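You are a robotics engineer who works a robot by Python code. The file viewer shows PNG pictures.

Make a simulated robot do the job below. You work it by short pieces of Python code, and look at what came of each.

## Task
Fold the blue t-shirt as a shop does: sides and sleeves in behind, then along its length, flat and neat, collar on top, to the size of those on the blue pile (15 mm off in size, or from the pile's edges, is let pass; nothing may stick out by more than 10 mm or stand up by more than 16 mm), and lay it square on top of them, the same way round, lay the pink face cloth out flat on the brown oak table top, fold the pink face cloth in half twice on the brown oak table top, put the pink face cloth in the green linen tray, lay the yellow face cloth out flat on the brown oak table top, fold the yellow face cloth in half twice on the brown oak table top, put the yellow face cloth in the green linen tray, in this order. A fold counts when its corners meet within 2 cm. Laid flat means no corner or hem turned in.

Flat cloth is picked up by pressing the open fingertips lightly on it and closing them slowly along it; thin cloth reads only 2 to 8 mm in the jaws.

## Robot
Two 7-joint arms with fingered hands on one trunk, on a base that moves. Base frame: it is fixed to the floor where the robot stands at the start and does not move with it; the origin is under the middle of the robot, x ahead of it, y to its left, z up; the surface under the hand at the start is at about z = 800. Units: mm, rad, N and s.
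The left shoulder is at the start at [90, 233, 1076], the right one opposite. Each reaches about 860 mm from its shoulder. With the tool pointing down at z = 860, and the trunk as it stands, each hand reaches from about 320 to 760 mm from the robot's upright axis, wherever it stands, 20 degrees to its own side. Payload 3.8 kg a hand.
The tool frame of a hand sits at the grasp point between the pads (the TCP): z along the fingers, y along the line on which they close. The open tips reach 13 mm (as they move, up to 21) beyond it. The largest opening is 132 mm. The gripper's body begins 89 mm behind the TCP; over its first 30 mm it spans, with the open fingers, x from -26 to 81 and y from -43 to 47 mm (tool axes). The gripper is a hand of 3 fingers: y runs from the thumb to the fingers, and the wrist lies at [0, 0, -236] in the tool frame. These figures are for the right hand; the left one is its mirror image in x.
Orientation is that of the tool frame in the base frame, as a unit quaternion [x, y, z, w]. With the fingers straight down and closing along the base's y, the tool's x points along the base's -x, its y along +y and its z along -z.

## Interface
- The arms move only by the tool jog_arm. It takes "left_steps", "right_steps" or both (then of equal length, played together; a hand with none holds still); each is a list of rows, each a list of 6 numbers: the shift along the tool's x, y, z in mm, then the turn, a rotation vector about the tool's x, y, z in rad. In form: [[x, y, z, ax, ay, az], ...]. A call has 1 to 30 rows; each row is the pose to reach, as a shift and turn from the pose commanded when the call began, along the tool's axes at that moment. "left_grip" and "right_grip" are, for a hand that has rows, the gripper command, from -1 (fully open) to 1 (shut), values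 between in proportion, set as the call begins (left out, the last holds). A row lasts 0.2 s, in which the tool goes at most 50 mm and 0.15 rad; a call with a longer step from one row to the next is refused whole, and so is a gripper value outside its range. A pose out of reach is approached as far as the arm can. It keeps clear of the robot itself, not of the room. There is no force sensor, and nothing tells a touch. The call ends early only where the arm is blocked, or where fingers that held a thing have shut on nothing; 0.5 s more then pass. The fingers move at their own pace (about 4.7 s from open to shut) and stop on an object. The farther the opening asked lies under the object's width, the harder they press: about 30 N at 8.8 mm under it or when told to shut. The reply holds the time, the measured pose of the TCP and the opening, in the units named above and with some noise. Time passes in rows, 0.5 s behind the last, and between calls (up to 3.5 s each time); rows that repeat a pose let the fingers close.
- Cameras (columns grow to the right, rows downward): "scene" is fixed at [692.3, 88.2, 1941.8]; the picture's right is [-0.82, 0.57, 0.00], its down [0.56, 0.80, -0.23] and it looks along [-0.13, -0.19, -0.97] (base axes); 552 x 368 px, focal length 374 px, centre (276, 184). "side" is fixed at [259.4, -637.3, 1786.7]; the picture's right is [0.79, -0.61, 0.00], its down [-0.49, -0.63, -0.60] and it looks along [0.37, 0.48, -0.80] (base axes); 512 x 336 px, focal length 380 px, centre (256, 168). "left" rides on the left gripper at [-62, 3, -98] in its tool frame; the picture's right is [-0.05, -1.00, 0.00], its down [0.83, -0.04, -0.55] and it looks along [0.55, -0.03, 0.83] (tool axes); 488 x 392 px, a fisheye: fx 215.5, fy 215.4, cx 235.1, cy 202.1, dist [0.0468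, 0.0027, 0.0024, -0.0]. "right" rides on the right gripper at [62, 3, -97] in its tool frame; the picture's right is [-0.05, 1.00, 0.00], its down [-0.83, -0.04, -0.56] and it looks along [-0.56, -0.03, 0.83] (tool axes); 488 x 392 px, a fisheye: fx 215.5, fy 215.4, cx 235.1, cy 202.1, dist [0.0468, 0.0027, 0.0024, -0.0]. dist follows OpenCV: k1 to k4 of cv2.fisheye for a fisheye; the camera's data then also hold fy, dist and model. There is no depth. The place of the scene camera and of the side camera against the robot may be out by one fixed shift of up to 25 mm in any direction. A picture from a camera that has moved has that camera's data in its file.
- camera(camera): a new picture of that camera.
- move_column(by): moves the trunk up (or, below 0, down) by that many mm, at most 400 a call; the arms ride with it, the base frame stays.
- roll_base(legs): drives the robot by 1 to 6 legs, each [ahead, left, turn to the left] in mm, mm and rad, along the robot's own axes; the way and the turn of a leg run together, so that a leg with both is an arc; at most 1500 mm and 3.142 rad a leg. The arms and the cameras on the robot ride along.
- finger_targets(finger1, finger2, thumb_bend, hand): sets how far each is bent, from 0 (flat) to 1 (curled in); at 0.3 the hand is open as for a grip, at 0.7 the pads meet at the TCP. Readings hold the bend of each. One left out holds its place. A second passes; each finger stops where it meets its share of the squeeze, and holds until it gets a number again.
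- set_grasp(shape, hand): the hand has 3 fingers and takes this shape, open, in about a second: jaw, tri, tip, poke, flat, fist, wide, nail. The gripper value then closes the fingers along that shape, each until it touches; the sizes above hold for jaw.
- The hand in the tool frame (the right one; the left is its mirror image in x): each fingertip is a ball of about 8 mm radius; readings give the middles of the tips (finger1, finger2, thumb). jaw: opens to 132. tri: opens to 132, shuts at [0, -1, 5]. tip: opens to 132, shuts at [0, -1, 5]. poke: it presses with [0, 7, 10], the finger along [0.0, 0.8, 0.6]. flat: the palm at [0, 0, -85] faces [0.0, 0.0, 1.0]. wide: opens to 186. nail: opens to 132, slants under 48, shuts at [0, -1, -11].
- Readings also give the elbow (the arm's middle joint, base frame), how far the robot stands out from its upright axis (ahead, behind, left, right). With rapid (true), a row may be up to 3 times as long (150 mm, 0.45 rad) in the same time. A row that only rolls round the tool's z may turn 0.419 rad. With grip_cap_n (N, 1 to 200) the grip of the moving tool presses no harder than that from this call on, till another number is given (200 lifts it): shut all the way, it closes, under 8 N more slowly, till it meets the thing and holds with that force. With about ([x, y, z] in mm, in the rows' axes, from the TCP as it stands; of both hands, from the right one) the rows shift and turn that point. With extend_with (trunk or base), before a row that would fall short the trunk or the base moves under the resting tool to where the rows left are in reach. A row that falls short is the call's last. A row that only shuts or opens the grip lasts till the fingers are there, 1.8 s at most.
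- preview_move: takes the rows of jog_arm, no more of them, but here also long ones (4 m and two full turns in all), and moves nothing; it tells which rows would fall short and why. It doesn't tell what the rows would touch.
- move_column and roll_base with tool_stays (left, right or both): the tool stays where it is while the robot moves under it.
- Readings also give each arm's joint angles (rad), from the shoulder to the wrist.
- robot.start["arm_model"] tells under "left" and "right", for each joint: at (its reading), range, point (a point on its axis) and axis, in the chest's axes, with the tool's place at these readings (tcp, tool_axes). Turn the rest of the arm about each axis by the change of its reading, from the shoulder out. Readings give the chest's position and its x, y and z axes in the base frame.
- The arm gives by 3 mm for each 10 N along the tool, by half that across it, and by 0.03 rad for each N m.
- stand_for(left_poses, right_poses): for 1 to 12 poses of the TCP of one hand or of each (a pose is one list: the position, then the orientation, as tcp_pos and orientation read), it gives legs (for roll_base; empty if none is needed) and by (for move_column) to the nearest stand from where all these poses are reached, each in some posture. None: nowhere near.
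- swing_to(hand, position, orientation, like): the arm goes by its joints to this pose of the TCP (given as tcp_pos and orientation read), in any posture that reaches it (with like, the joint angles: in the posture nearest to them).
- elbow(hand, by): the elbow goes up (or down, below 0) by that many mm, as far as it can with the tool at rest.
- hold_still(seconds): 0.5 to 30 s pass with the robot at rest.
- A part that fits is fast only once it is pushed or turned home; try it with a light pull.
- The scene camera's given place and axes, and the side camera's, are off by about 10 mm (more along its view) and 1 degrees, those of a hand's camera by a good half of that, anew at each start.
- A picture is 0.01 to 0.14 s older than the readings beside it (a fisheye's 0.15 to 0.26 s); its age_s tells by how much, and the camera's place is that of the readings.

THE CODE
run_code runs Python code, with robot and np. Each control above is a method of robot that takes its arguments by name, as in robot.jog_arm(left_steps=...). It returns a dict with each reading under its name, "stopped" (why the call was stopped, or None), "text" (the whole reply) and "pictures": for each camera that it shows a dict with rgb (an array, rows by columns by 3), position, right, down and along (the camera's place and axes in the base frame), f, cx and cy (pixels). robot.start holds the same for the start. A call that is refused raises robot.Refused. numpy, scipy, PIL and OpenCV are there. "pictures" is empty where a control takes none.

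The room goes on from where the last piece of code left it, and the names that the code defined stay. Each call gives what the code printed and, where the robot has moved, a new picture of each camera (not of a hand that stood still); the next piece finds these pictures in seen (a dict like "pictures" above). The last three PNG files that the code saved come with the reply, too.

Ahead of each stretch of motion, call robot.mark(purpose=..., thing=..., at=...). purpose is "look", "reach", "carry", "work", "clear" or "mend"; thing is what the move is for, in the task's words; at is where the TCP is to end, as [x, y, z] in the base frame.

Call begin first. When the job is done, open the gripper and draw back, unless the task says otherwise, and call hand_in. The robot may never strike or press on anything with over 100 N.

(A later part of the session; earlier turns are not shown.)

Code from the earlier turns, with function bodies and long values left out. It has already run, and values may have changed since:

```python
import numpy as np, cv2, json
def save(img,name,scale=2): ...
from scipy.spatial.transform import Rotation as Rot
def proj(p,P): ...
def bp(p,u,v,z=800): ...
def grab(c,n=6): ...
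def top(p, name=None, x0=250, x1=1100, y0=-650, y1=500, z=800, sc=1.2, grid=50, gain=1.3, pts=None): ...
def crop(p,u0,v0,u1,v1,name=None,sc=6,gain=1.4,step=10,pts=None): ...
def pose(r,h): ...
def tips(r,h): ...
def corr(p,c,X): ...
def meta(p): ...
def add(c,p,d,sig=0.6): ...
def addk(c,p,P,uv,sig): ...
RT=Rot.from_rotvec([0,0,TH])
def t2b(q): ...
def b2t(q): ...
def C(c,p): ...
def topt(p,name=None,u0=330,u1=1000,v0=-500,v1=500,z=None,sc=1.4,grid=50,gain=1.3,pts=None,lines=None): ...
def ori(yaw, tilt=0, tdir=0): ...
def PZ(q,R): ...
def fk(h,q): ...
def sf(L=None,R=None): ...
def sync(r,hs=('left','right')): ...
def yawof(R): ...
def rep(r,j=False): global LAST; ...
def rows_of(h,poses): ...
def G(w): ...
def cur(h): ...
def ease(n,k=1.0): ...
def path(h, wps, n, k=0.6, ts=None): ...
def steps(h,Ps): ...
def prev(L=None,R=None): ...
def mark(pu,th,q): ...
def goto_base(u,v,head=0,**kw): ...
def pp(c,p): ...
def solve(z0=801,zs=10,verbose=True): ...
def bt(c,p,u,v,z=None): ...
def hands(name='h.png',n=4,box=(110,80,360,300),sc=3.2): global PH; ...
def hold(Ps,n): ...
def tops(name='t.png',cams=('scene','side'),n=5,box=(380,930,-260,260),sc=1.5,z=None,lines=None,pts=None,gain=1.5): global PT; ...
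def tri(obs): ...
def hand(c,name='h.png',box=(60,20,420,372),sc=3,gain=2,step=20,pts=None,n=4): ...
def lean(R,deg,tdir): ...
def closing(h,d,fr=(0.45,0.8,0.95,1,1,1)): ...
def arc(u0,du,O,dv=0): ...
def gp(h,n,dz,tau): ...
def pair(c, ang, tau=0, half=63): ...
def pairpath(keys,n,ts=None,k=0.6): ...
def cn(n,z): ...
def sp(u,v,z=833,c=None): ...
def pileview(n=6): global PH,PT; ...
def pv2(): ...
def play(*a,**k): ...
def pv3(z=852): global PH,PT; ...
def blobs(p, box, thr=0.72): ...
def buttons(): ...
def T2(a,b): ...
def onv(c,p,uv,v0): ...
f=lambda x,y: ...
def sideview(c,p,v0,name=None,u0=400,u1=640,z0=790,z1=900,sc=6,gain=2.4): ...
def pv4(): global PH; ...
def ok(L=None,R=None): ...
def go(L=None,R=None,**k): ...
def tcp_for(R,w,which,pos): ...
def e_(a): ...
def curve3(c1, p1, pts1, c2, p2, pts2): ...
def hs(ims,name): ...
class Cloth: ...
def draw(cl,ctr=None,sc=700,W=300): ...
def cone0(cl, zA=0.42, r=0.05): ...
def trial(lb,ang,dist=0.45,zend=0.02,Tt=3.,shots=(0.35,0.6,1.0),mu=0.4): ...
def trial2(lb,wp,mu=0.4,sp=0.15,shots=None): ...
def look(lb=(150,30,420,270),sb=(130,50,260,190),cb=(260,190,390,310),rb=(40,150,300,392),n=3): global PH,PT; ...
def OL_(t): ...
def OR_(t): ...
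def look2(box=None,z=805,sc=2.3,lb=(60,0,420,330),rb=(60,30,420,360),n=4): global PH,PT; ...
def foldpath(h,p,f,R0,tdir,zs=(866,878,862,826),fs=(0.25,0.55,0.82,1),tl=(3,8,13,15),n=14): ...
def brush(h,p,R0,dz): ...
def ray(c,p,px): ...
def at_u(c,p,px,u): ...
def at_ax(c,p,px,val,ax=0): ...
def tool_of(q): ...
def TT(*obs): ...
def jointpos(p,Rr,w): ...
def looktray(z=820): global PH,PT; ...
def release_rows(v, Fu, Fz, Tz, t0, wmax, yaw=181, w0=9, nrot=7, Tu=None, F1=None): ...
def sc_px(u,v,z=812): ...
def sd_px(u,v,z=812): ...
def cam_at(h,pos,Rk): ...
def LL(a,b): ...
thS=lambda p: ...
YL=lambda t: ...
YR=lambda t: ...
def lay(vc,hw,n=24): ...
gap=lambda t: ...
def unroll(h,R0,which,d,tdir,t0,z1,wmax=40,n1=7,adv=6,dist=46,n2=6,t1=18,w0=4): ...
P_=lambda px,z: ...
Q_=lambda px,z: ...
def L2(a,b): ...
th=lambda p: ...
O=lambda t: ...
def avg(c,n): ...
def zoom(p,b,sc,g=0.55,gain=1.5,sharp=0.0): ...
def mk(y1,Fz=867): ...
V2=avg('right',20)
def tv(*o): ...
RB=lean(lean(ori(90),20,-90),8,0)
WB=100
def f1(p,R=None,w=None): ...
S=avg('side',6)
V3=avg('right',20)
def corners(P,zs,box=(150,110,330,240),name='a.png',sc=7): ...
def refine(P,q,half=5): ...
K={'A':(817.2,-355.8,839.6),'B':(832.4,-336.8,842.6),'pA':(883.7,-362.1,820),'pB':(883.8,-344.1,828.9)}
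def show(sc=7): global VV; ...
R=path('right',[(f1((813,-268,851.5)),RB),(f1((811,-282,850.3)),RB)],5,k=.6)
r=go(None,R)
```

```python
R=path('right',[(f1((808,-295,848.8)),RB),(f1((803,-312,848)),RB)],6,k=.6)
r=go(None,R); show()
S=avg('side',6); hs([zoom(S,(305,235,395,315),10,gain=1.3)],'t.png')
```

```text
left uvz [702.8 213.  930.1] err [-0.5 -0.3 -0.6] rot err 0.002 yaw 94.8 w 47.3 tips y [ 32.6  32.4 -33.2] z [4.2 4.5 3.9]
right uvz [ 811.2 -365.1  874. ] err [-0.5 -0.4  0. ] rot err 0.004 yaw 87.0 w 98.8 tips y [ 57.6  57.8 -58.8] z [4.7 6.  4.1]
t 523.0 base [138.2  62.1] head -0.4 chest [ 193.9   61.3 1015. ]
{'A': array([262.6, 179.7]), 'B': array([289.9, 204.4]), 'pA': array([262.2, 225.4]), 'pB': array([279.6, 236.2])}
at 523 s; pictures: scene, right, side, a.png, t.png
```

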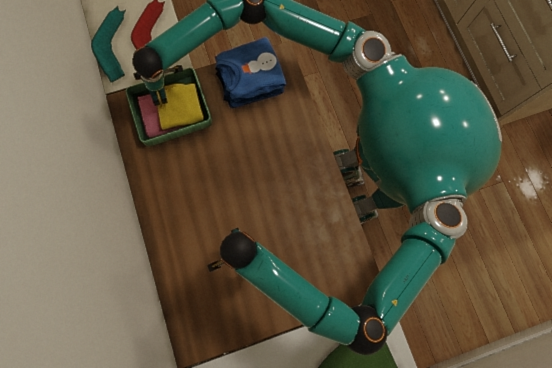

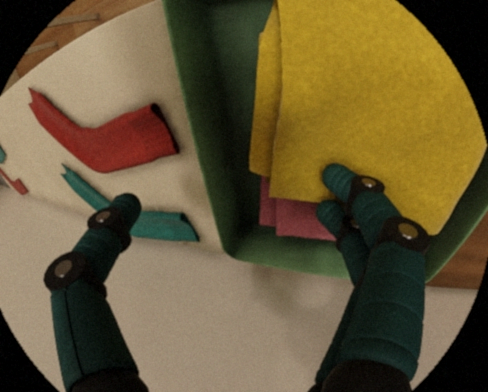

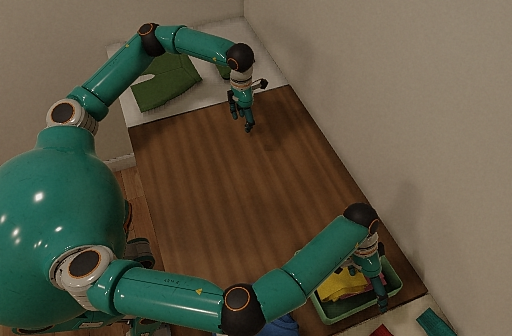

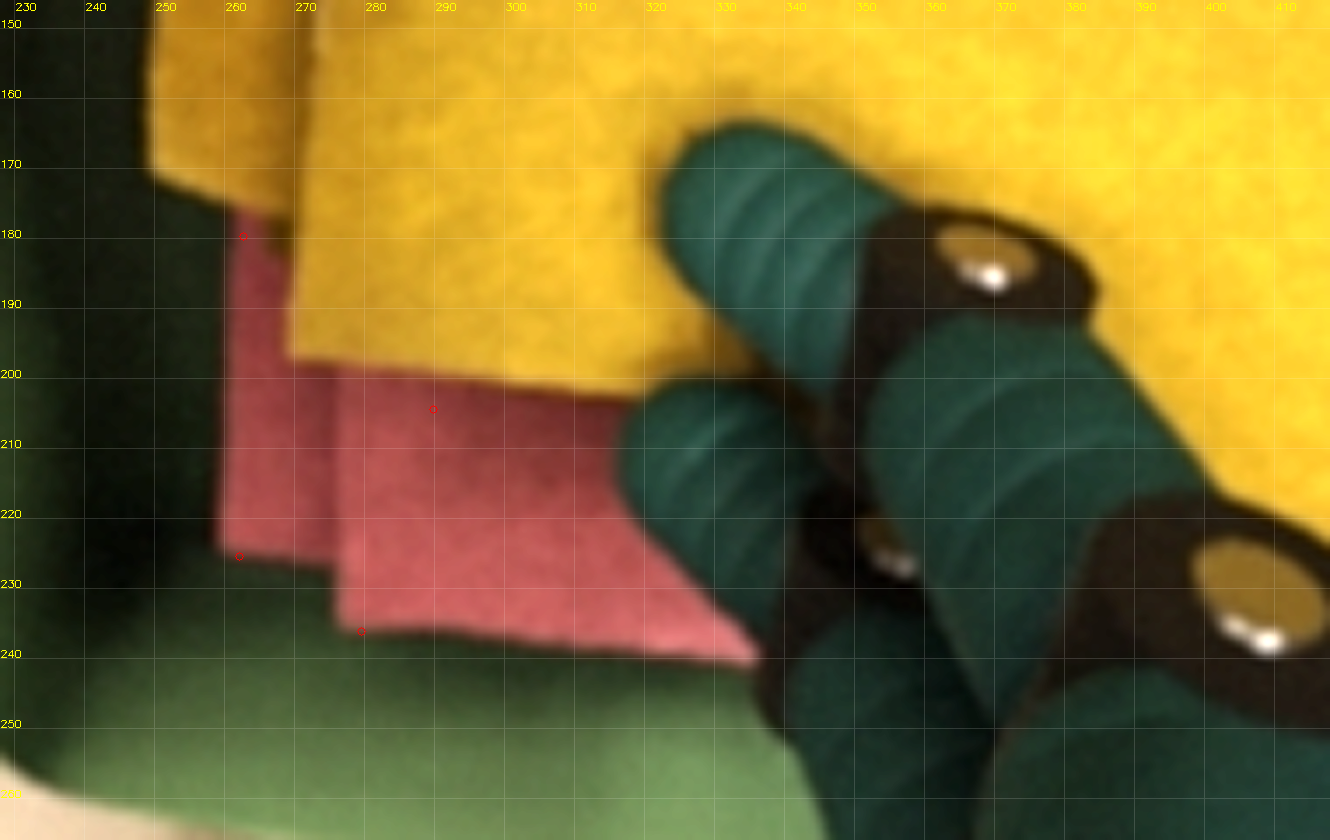

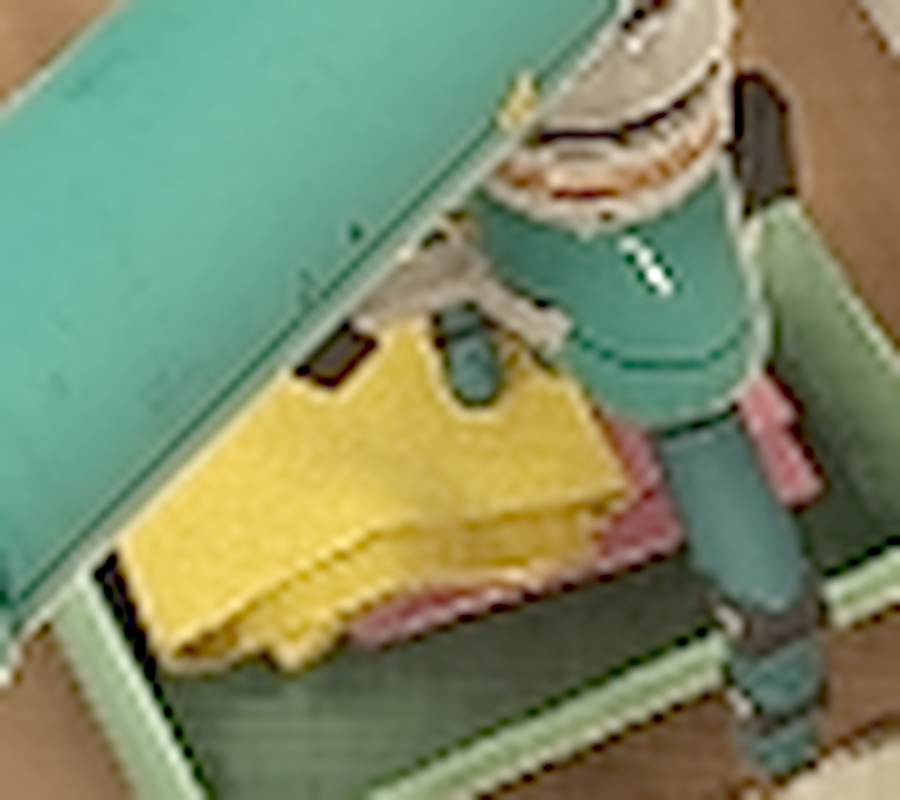

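```python
V4=avg('right',24); S=avg('side',16)
hs([zoom(V4,(235,150,305,220),13,gain=1.6),zoom(S,(345,270,380,300),26,gain=1.3,sharp=.4)],'a.png')
for n,p,z in(('A',(249,170.5),839.6),('B',(269,197.3),842.6),('B',(269,197.3),846),('C?',(266,182),829),('pA',(259,224.3),820),('pB',(276,235.5),828.9)):
    print(n,bt('right',V4,*p,z).round(1))
print('old C, D would be at',proj(C('right',V4),t2b([834,-347.5,830.])),proj(C('right',V4),t2b([825,-350,835.])))
```

```text
A [ 811.2 -364.6  839.6]
B [ 828.8 -351.   842.6]
B [ 825.8 -350.3  846. ]
C? [ 826.7 -356.   829. ]
pA [ 882.9 -365.1  820. ]
pB [ 883.7 -347.3  828.9]
old C, D would be at [277.4 192.4] [272.8 186.1]
at 523 s; pictures: a.png
```

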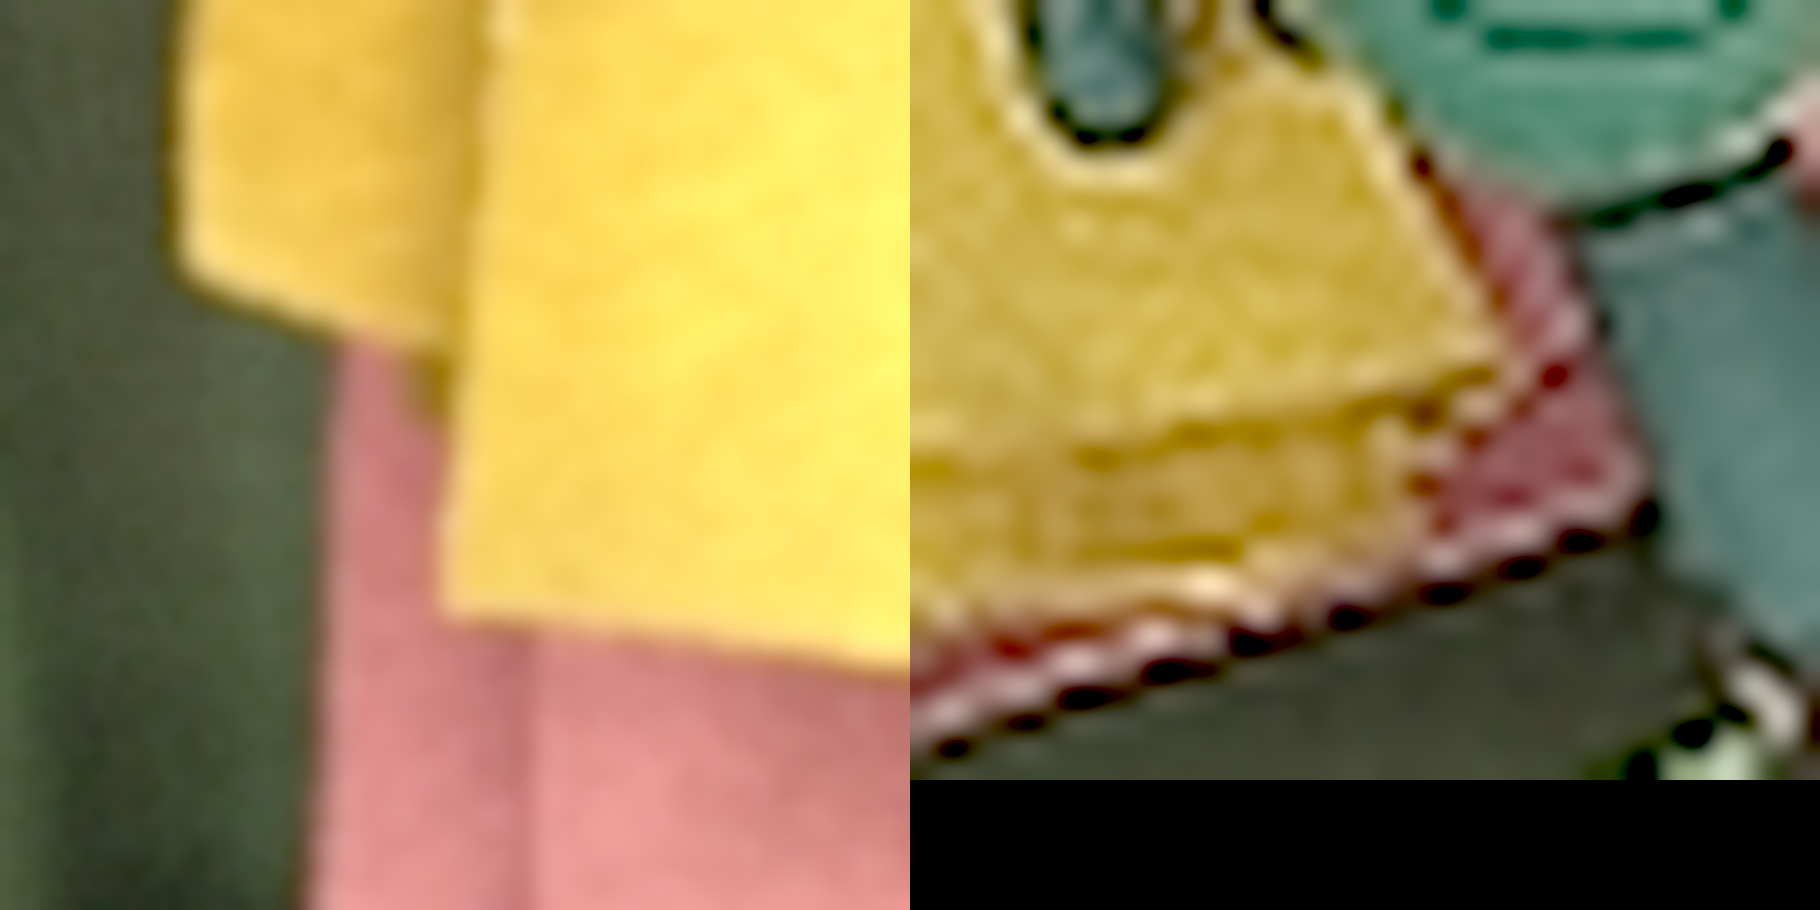

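```python
p0,R0=cur('right')
r=go(None,path('right',[(p0+[4,0,16],None)],3,k=.5),quiet=True)
Va=avg('right',20)
RT2=lean(lean(ori(90),13,90),6,0); WT=60
def tt(p,R=None,w=None): return tcp_for(RT2 if R is None else R,WT if w is None else w,'thumb',p)
R=path('right',[(tt((815,-405,868)),RT2)],7,k=.5)
mark('mend','yellow face cloth corners',R[-1][0])
r=go(None,R,wr=WT)
Vb=avg('right',20); print(b2t(Va['position']),b2t(Vb['position']))
def cc(P,q=(825,-352,838),h=42,sc=11):
    c=proj(C('right',P),t2b(np.array(q,float))).astype(int); return crop(P,c[0]-h,c[1]-h,c[0]+h,c[1]+h,None,sc=sc,gain=2.4,step=10)
hs([cc(Va),cc(Vb)],'a.png')
```

```text
left uvz [702.9 213.  930.1] err [-0.5 -0.2 -0.6] rot err 0.003 yaw 94.8 w 47.3 tips y [ 32.6  32.4 -33.2] z [4.2 4.5 3.9]
right uvz [ 812.8 -367.6  880.1] err [-0.9  0.3 -0.5] rot err 0.004 yaw 91.2 w 59.9 tips y [ 38.4  38.1 -39.2] z [4.9 5.8 3.9]
t 525.8 base [138.3  62.2] head -0.4 chest [ 194.3   61.3 1014.1]
[ 740.3 -329.4  969.9] [ 740.1 -386.6  968. ]
at 526 s; pictures: scene, right, side, a.png
```

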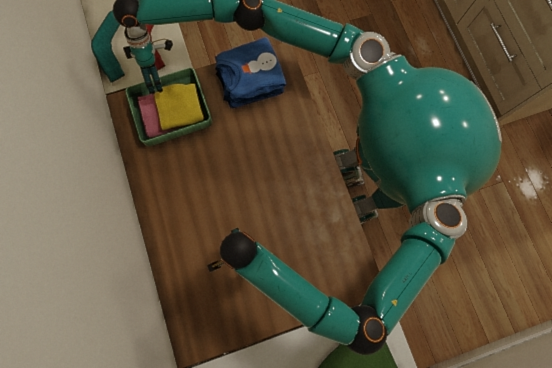

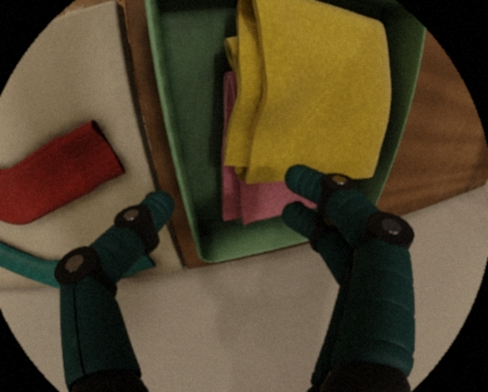

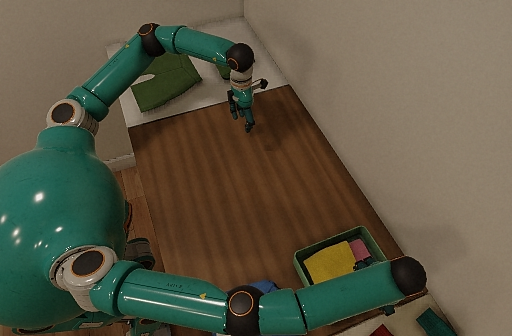

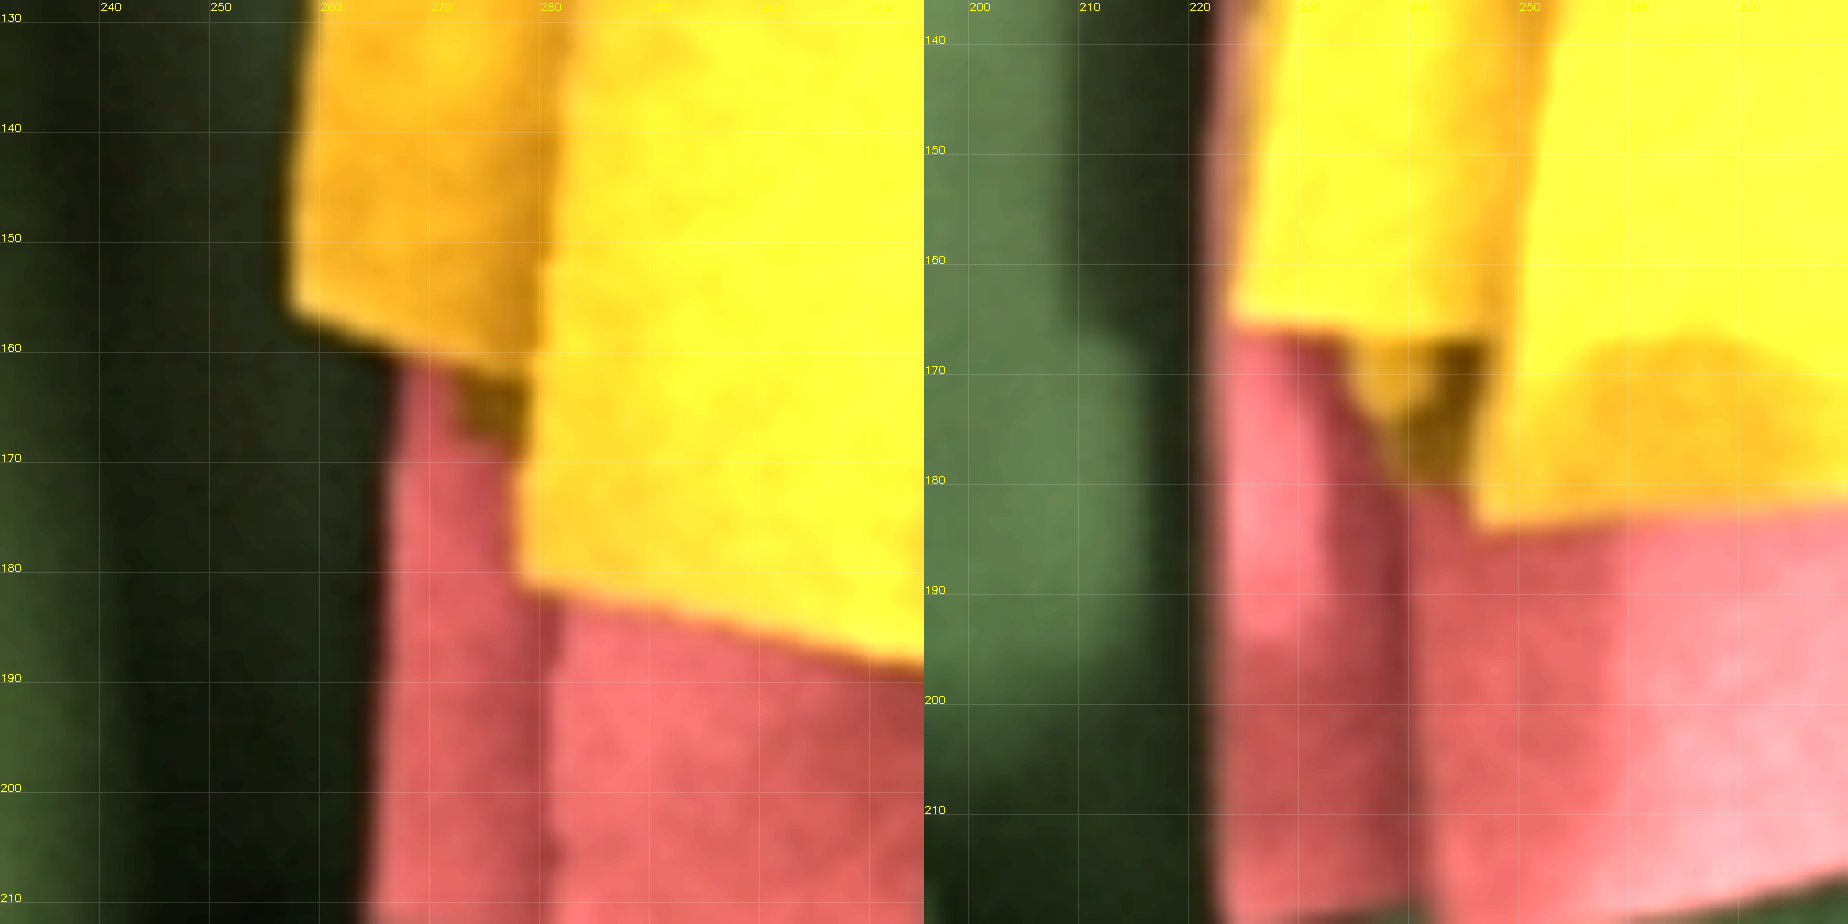

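```python
Q={}
for n,a,b in(('A',(257.5,156.5),(223.5,165)),('B',(278,181.3),(246,184.5)),('D',(272,167.5),(236,174)),('pA',(263.5,210.5),(223,219.5))):
    Q[n]=tv((Va,a),(Vb,b)); print(n,Q[n].round(1))
for z in(826,829,832): print('C',bt('right',Vb,239,180.5,z).round(1))
for n,p,z in(('A',(223.5,165),838),('B',(246,184.5),843),('D',(236,174),833.5),('pA',(223,219.5),820)): print(n,bt('right',Vb,*p,z).round(1))
hs([crop(Vb,190,0,430,240,None,sc=4,gain=1.8,step=20),topt(C('right',Vb),None,680,910,-400,-190,z=840,sc=4.1,grid=10,gain=1.7)],'a.png')
```

```text
A [ 812.2 -362.6  840.3]
B [ 829.2 -347.8  843. ]
D [ 823.  -353.4  836.4]
pA [ 880.  -363.9  822.1]
C [ 835.4 -348.8  826. ]
C [ 833.3 -349.6  829. ]
C [ 831.3 -350.3  832. ]
A [ 812.3 -362.3  838. ]
B [ 828.1 -347.9  843. ]
D [ 824.  -352.8  833.5]
pA [ 880.3 -363.8  820. ]
at 526 s; pictures: a.png
```

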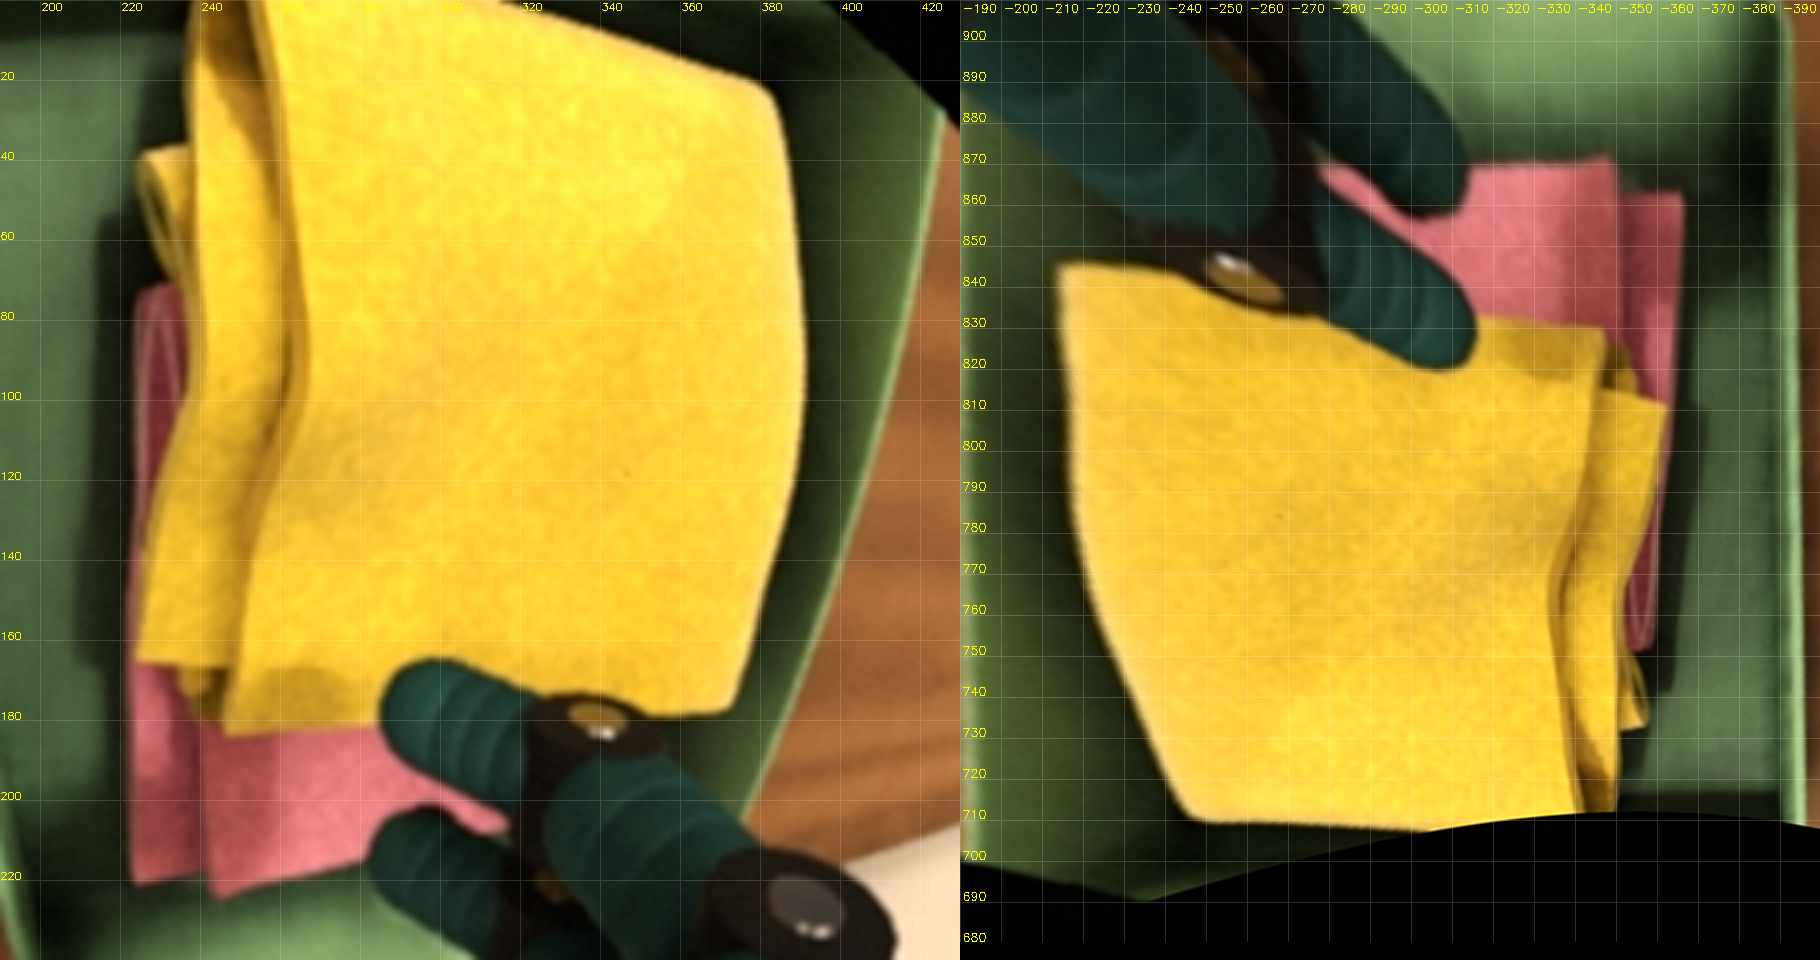

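```python
def edges(P,z):
    im=topt(C('right',P),None,700,845,-380,-320,z=z,sc=6,grid=10,gain=1.9 if P is Va else 1.6); return im
hs([edges(Va,845),edges(Vb,845),edges(Va,855),edges(Vb,855)],'a.png')
```

```text
at 526 s; pictures: a.png
```

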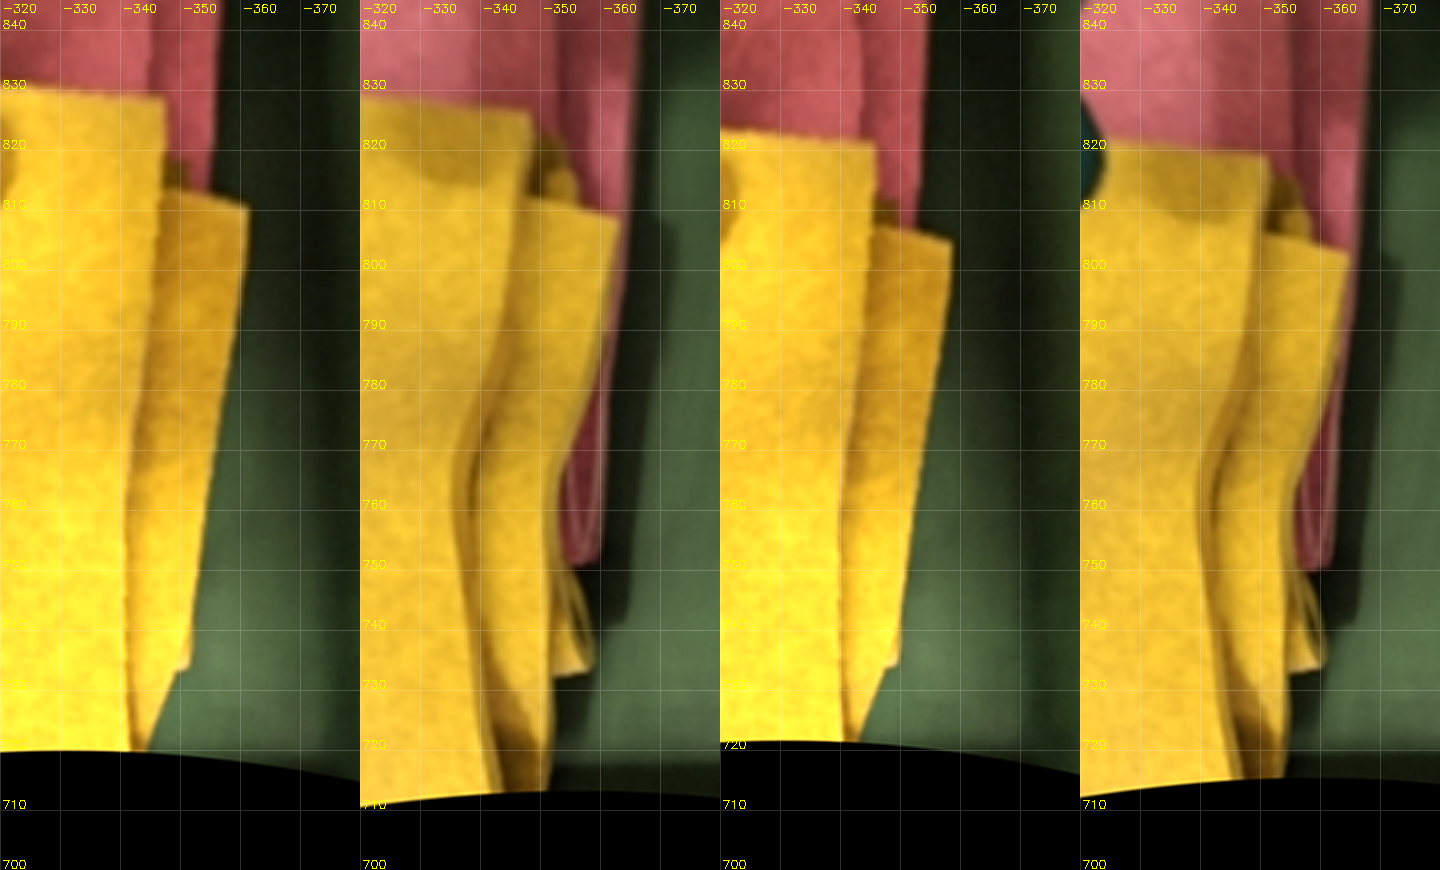

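```python
def poseTF(T,F):
    T=np.array(T,float);F=np.array(F,float); y=F-T; d=np.linalg.norm(y); y/=d
    x=np.cross(y,[0,0,-1.]); x/=np.linalg.norm(x); z=np.cross(x,y)
    Rk=RT*Rot.from_matrix(np.array([x,y,z]).T); w=d-17
    return (tcp_for(Rk,w,'thumb',T),Rk),w
T0=np.array([798,-355,846.]);F0=np.array([730,-315,852.5])
P0,w0=poseTF(T0,F0); print(P0[0],w0,(P0[1]*ori(149.5).inv()).magnitude())
R=path('right',[(P0[0]+[2,-2,22],P0[1]),P0],13,k=.45,ts=(0,9,13))
print(steps('right',R))
mark('mend','yellow face cloth corners',P0[0])
r=go(None,R,wr=w0)
print(r['right_fingertips'])
Vc=avg('right',10); S=avg('side',6)
hs([crop(Vc,60,40,380,300,None,sc=3.4,gain=2,step=20),zoom(S,(305,235,395,315),8,gain=1.3)],'a.png')
```

```text
[ 763.9 -334.9  853.3] 62.159648811752575 0.08220729507977924
(np.float64(9.264551818522175), 0.16792072742745678)
step right (np.float64(9.264551818522175), 0.16792072742745678)
Traceback (most recent call last):
  File "code279", line 11, in <module>
    r=go(None,R,wr=w0)
  File "code99", line 13, in go
    if ok(L,R): return play(L,R,**k)
                       ~~~~^^^^^^^^^
  File "code71", line 4, in play
    r=_play(*a,**k)
  File "code9", line 35, in play
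    r=robot.jog_arm(**a); CMD.update(ends)
Refused: row 6 steps farther than a row can; nothing moved
at 526 s; pictures: scene, side
```

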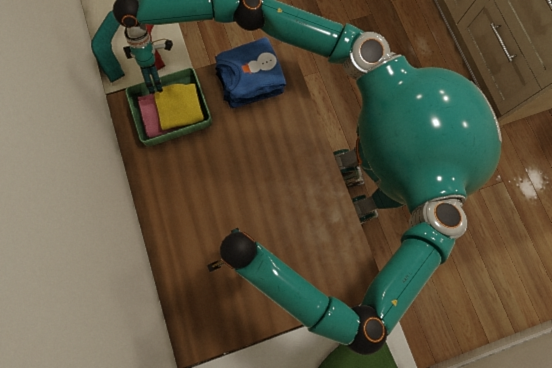

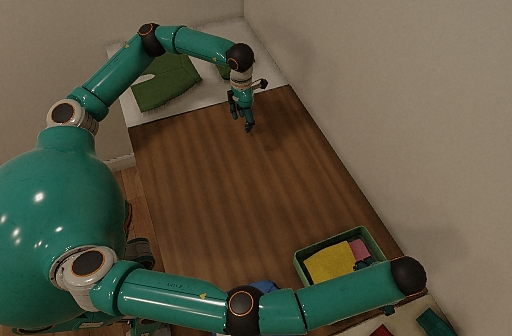

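```python
R=path('right',[(P0[0]+[2,-2,22],P0[1]),P0],16,k=.45,ts=(0,11,15))
print(steps('right',R))
r=go(None,R,wr=w0)
print(r['right_fingertips'])
Vc=avg('right',10); S=avg('side',6)
hs([crop(Vc,60,40,380,300,None,sc=3.4,gain=2,step=20),zoom(S,(305,235,395,315),8,gain=1.3)],'a.png')
```

```text
(np.float64(7.231297774060835), 0.12816935729128381)
left uvz [702.9 213.  930. ] err [-0.5 -0.2 -0.7] rot err 0.003 yaw 94.8 w 47.3 tips y [ 32.6  32.4 -33.2] z [4.2 4.5 3.9]
right uvz [ 763.4 -334.9  852.8] err [-0.4  0.1 -0.5] rot err 0.005 yaw 149.6 w 61.6 tips y [ 39.7  39.1 -40.5] z [5.3 5.1 3.7]
t 529.2 base [138.2  62.1] head -0.4 chest [ 194.3   61.3 1013.9]
[[12.4, 39.7, 5.3], [-11.5, 39.1, 5.1], [0.1, -40.5, 3.7]]
at 529 s; pictures: scene, right, side, a.png
```

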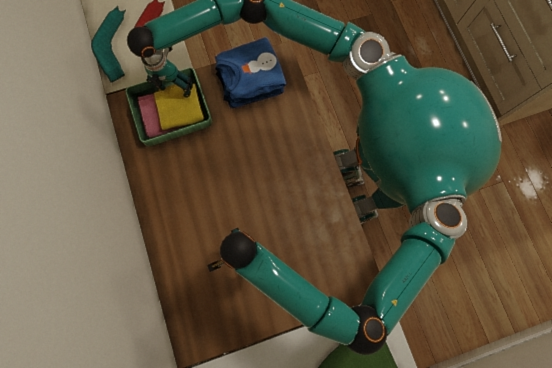

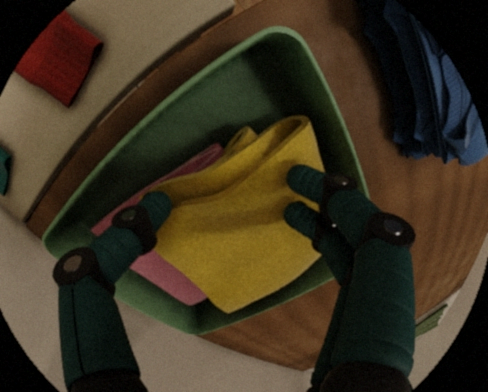

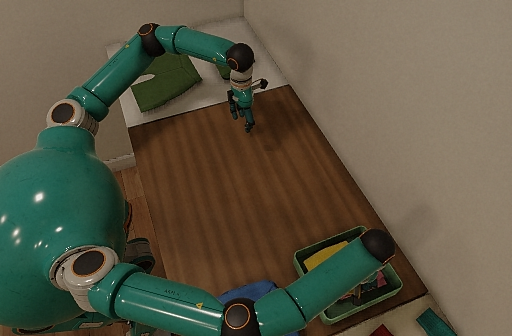

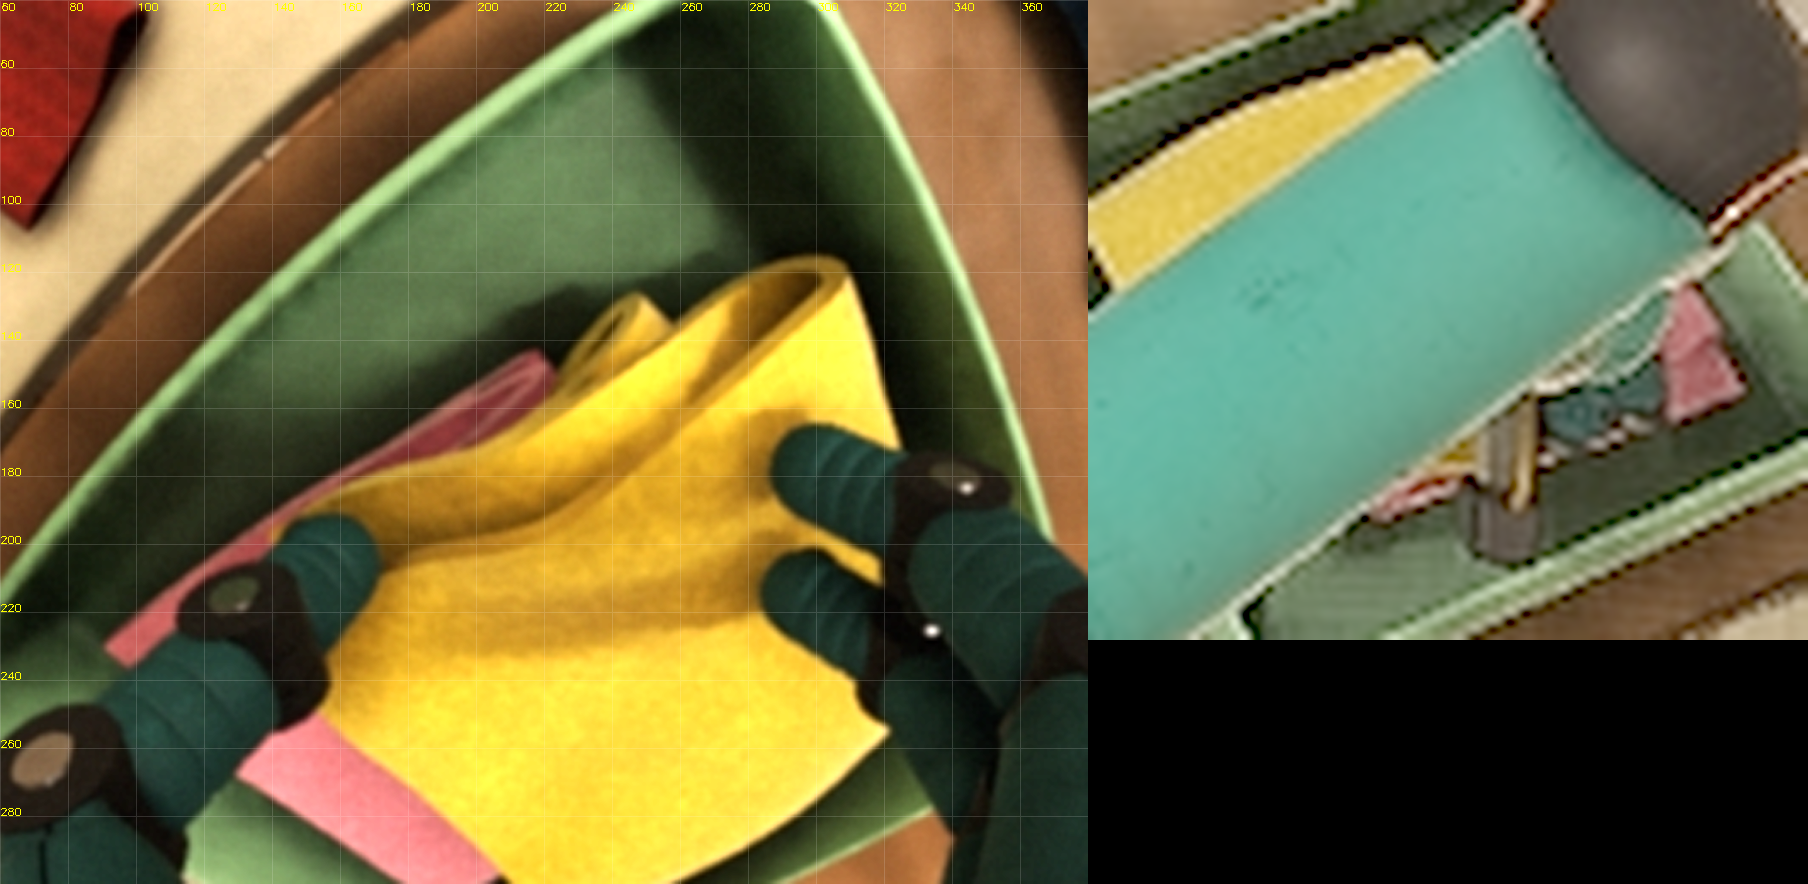

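```python
P1,w1=poseTF((809,-354.5,844.3),(727,-316,851)); print(w1)
R=path('right',[P1],3,k=.3)
r=go(None,hold(R,1),wr=w1)
Vd=avg('right',10)
def tz(P,z=842,b=(690,900,-390,-280),sc=4.2): return topt(C('right',P),None,*b,z=z,sc=sc,grid=10,gain=1.9)
hs([tz(Vc),tz(Vd),crop(Vd,60,100,340,300,None,sc=3.4,gain=2,step=20)],'a.png')
```

```text
73.83578589961118
left uvz [702.9 213.1 930. ] err [-0.5 -0.1 -0.7] rot err 0.003 yaw 94.8 w 47.3 tips y [ 32.6  32.4 -33.2] z [4.2 4.5 3.9]
right uvz [ 766.9 -335.   851.8] err [-0.9  0.2  0.1] rot err 0.008 yaw 154.9 w 71.8 tips y [ 44.1  43.7 -46.6] z [4.6 5.  3.4]
t 530.1 base [138.2  62.1] head -0.4 chest [ 194.3   61.4 1013.9]
at 530 s; pictures: scene, right, side, a.png
```

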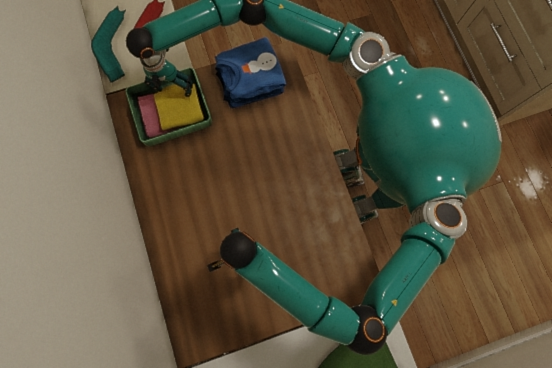

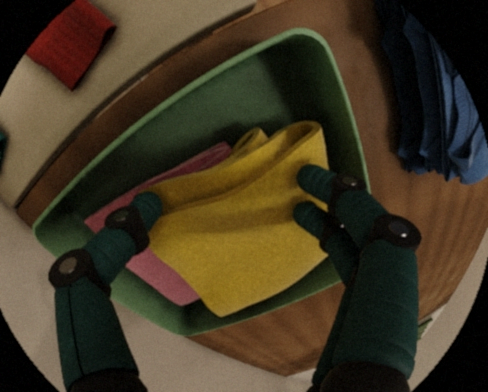

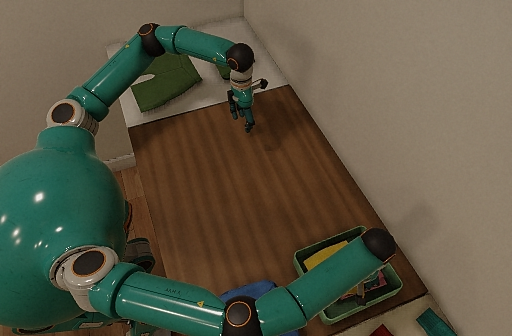

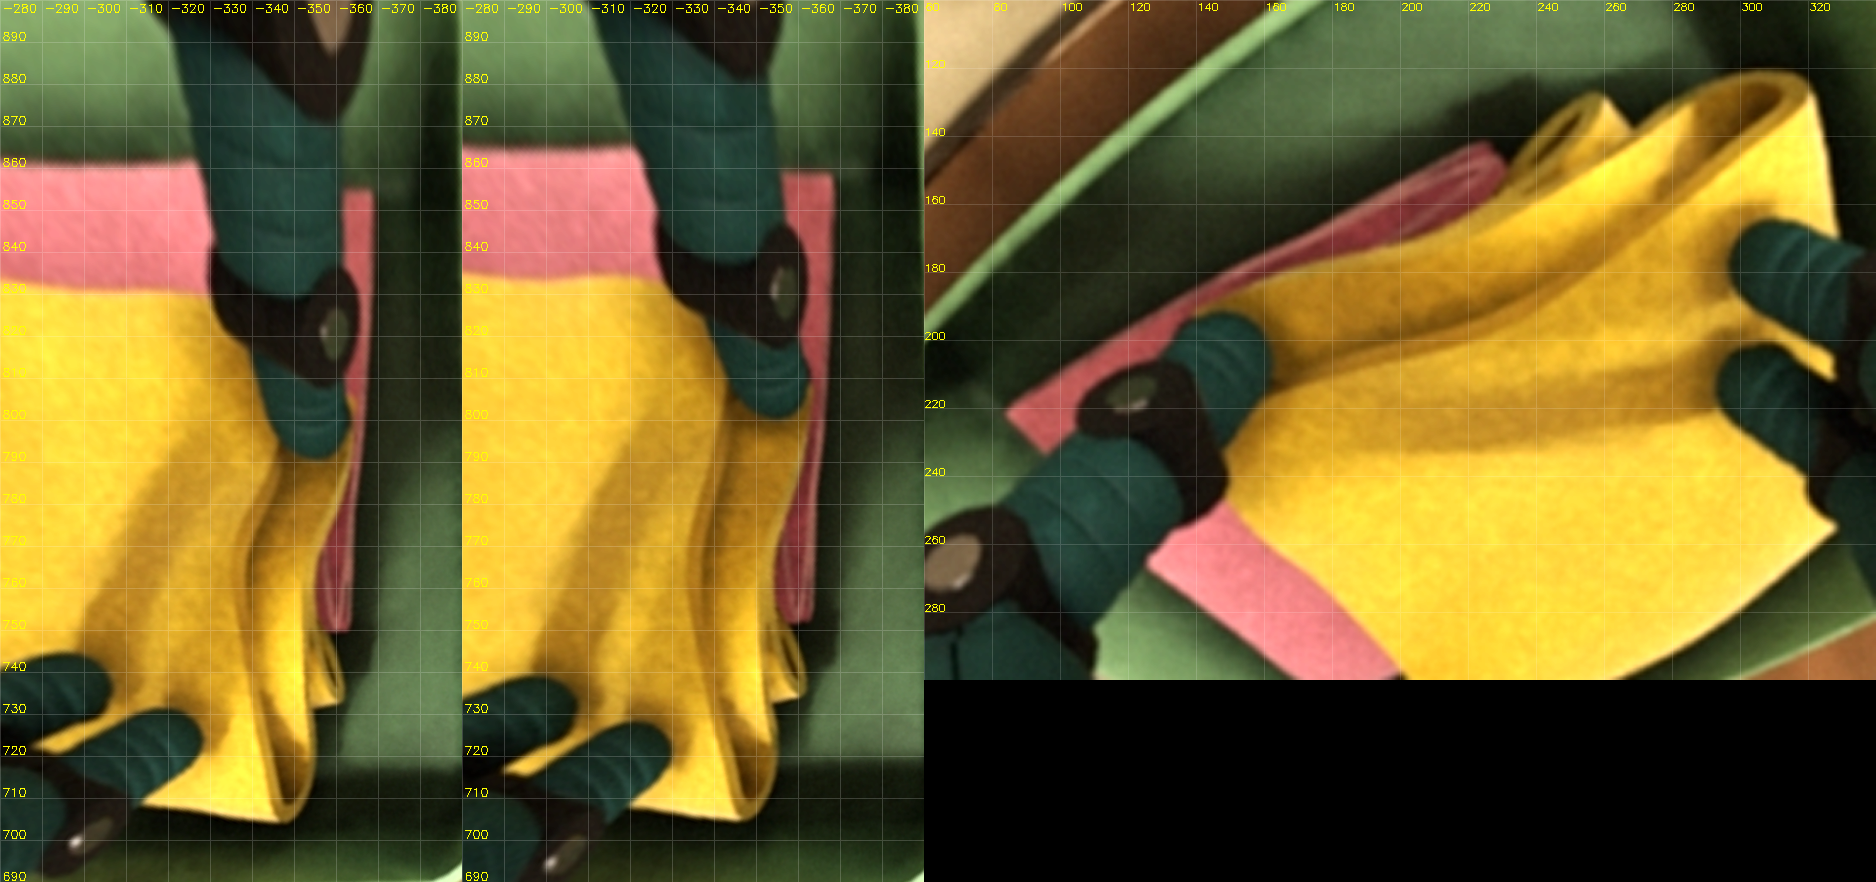

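```python
p0,R0=cur('right')
R=path('right',[(p0+[0,0,16],None),(p0+[42,4,24],None)],6,k=.5)
r=go(None,R,quiet=True)
Ve=avg('right',20); print(b2t(Ve['position']))
hs([cc(Ve,h=45,sc=10),tz(Ve,838,(780,900,-385,-305),7.5)],'a.png')
```

```text
[ 785.9 -390.   972.5]
at 532 s; pictures: scene, right, side, a.png
```

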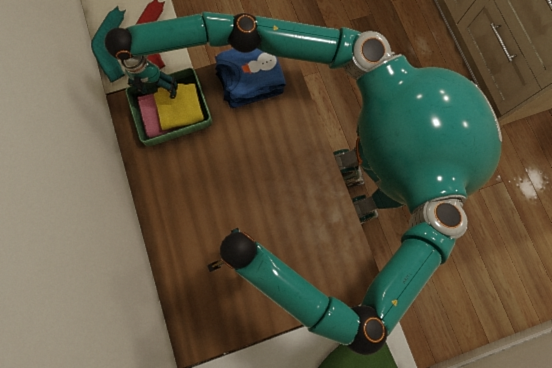

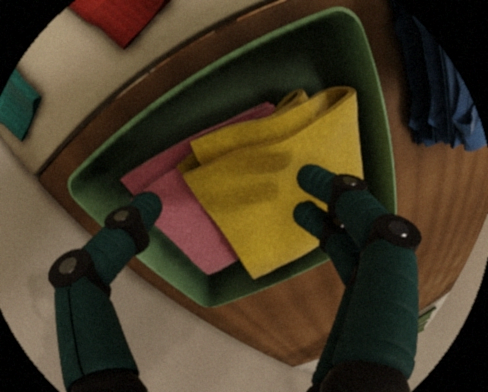

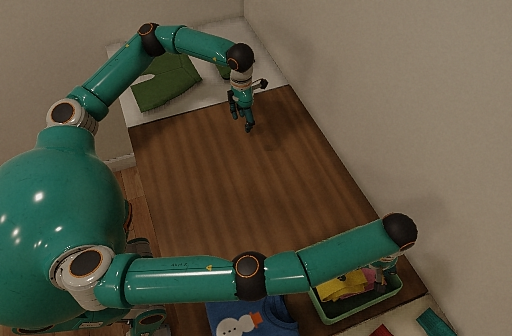

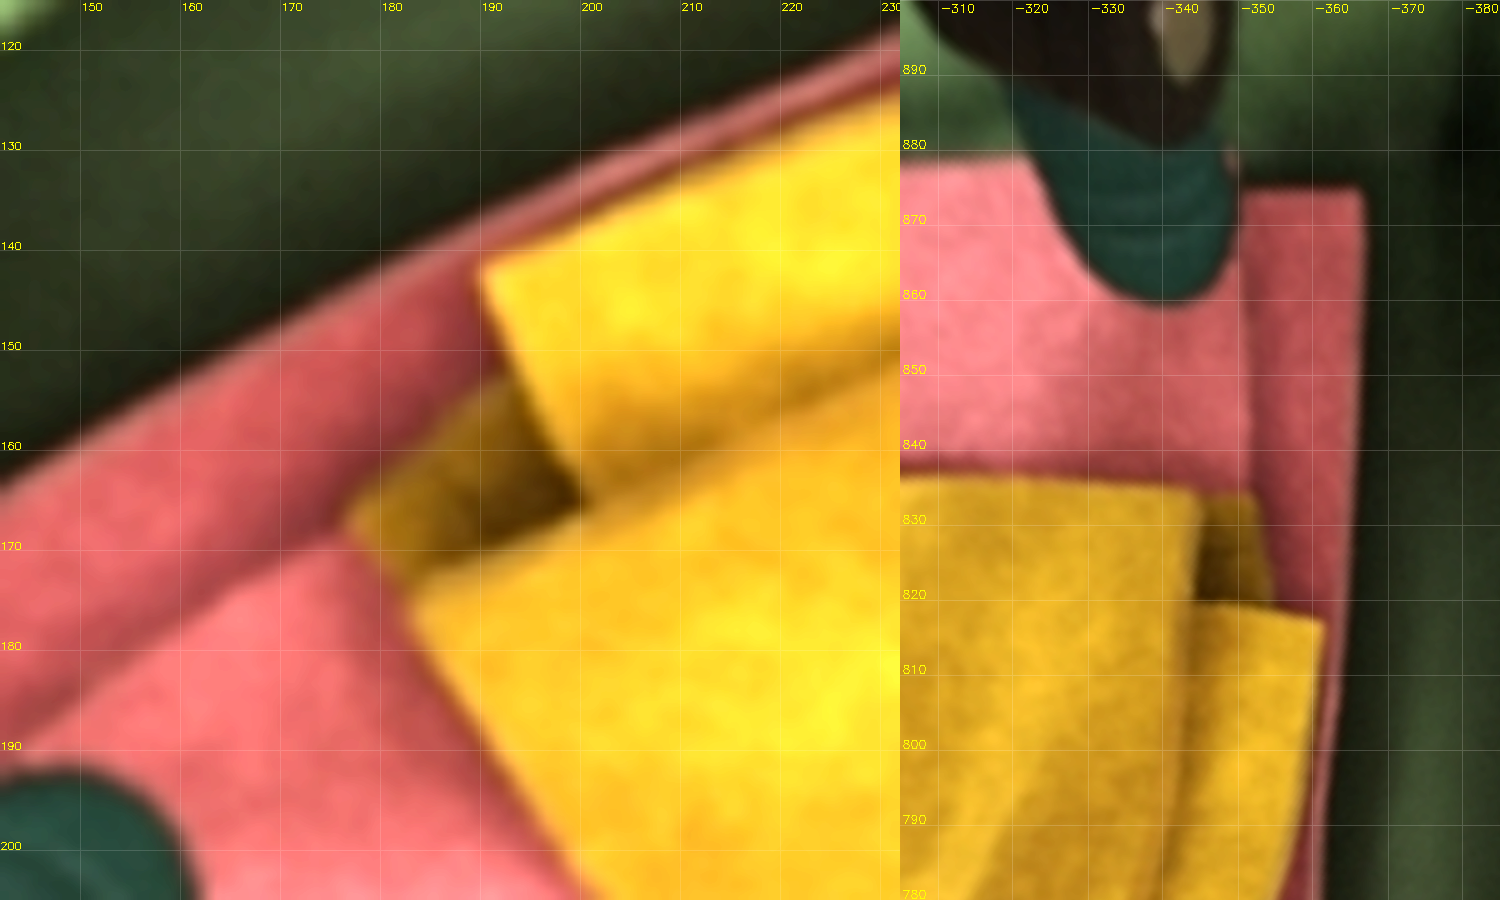

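```python
def meas(P,d):
    q={n:bt('right',P,*p,z) for n,(p,z) in d.items()}
    for a in q: print(a,q[a].round(1),{b:(round(float(np.linalg.norm((q[a]-q[b])[:2])),1),round(float(np.linalg.norm(q[a]-q[b])),1)) for b in q if b>a and (a[0]=='p')==(b[0]=='p')})
    return q
q=meas(Ve,{'A':((189.7,141.7),839),'B':((183,176.5),843),'C':((176,167),829.5),'D':((185,158),834.5),'pA':((121,180),820)})
```

```text
A [ 816.7 -361.9  839. ] {'B': (22.8, 23.1), 'C': (24.4, 26.2), 'D': (13.4, 14.1)}
B [ 832.6 -345.5  843. ] {'C': (6.7, 15.0), 'D': (9.5, 12.8)}
C [ 837.8 -349.6  829.5] {'D': (11.5, 12.6)}
D [ 826.9 -353.2  834.5] {}
pA [ 886.7 -362.5  820. ] {}
at 532 s; pictures: none, as the robot has not moved
```

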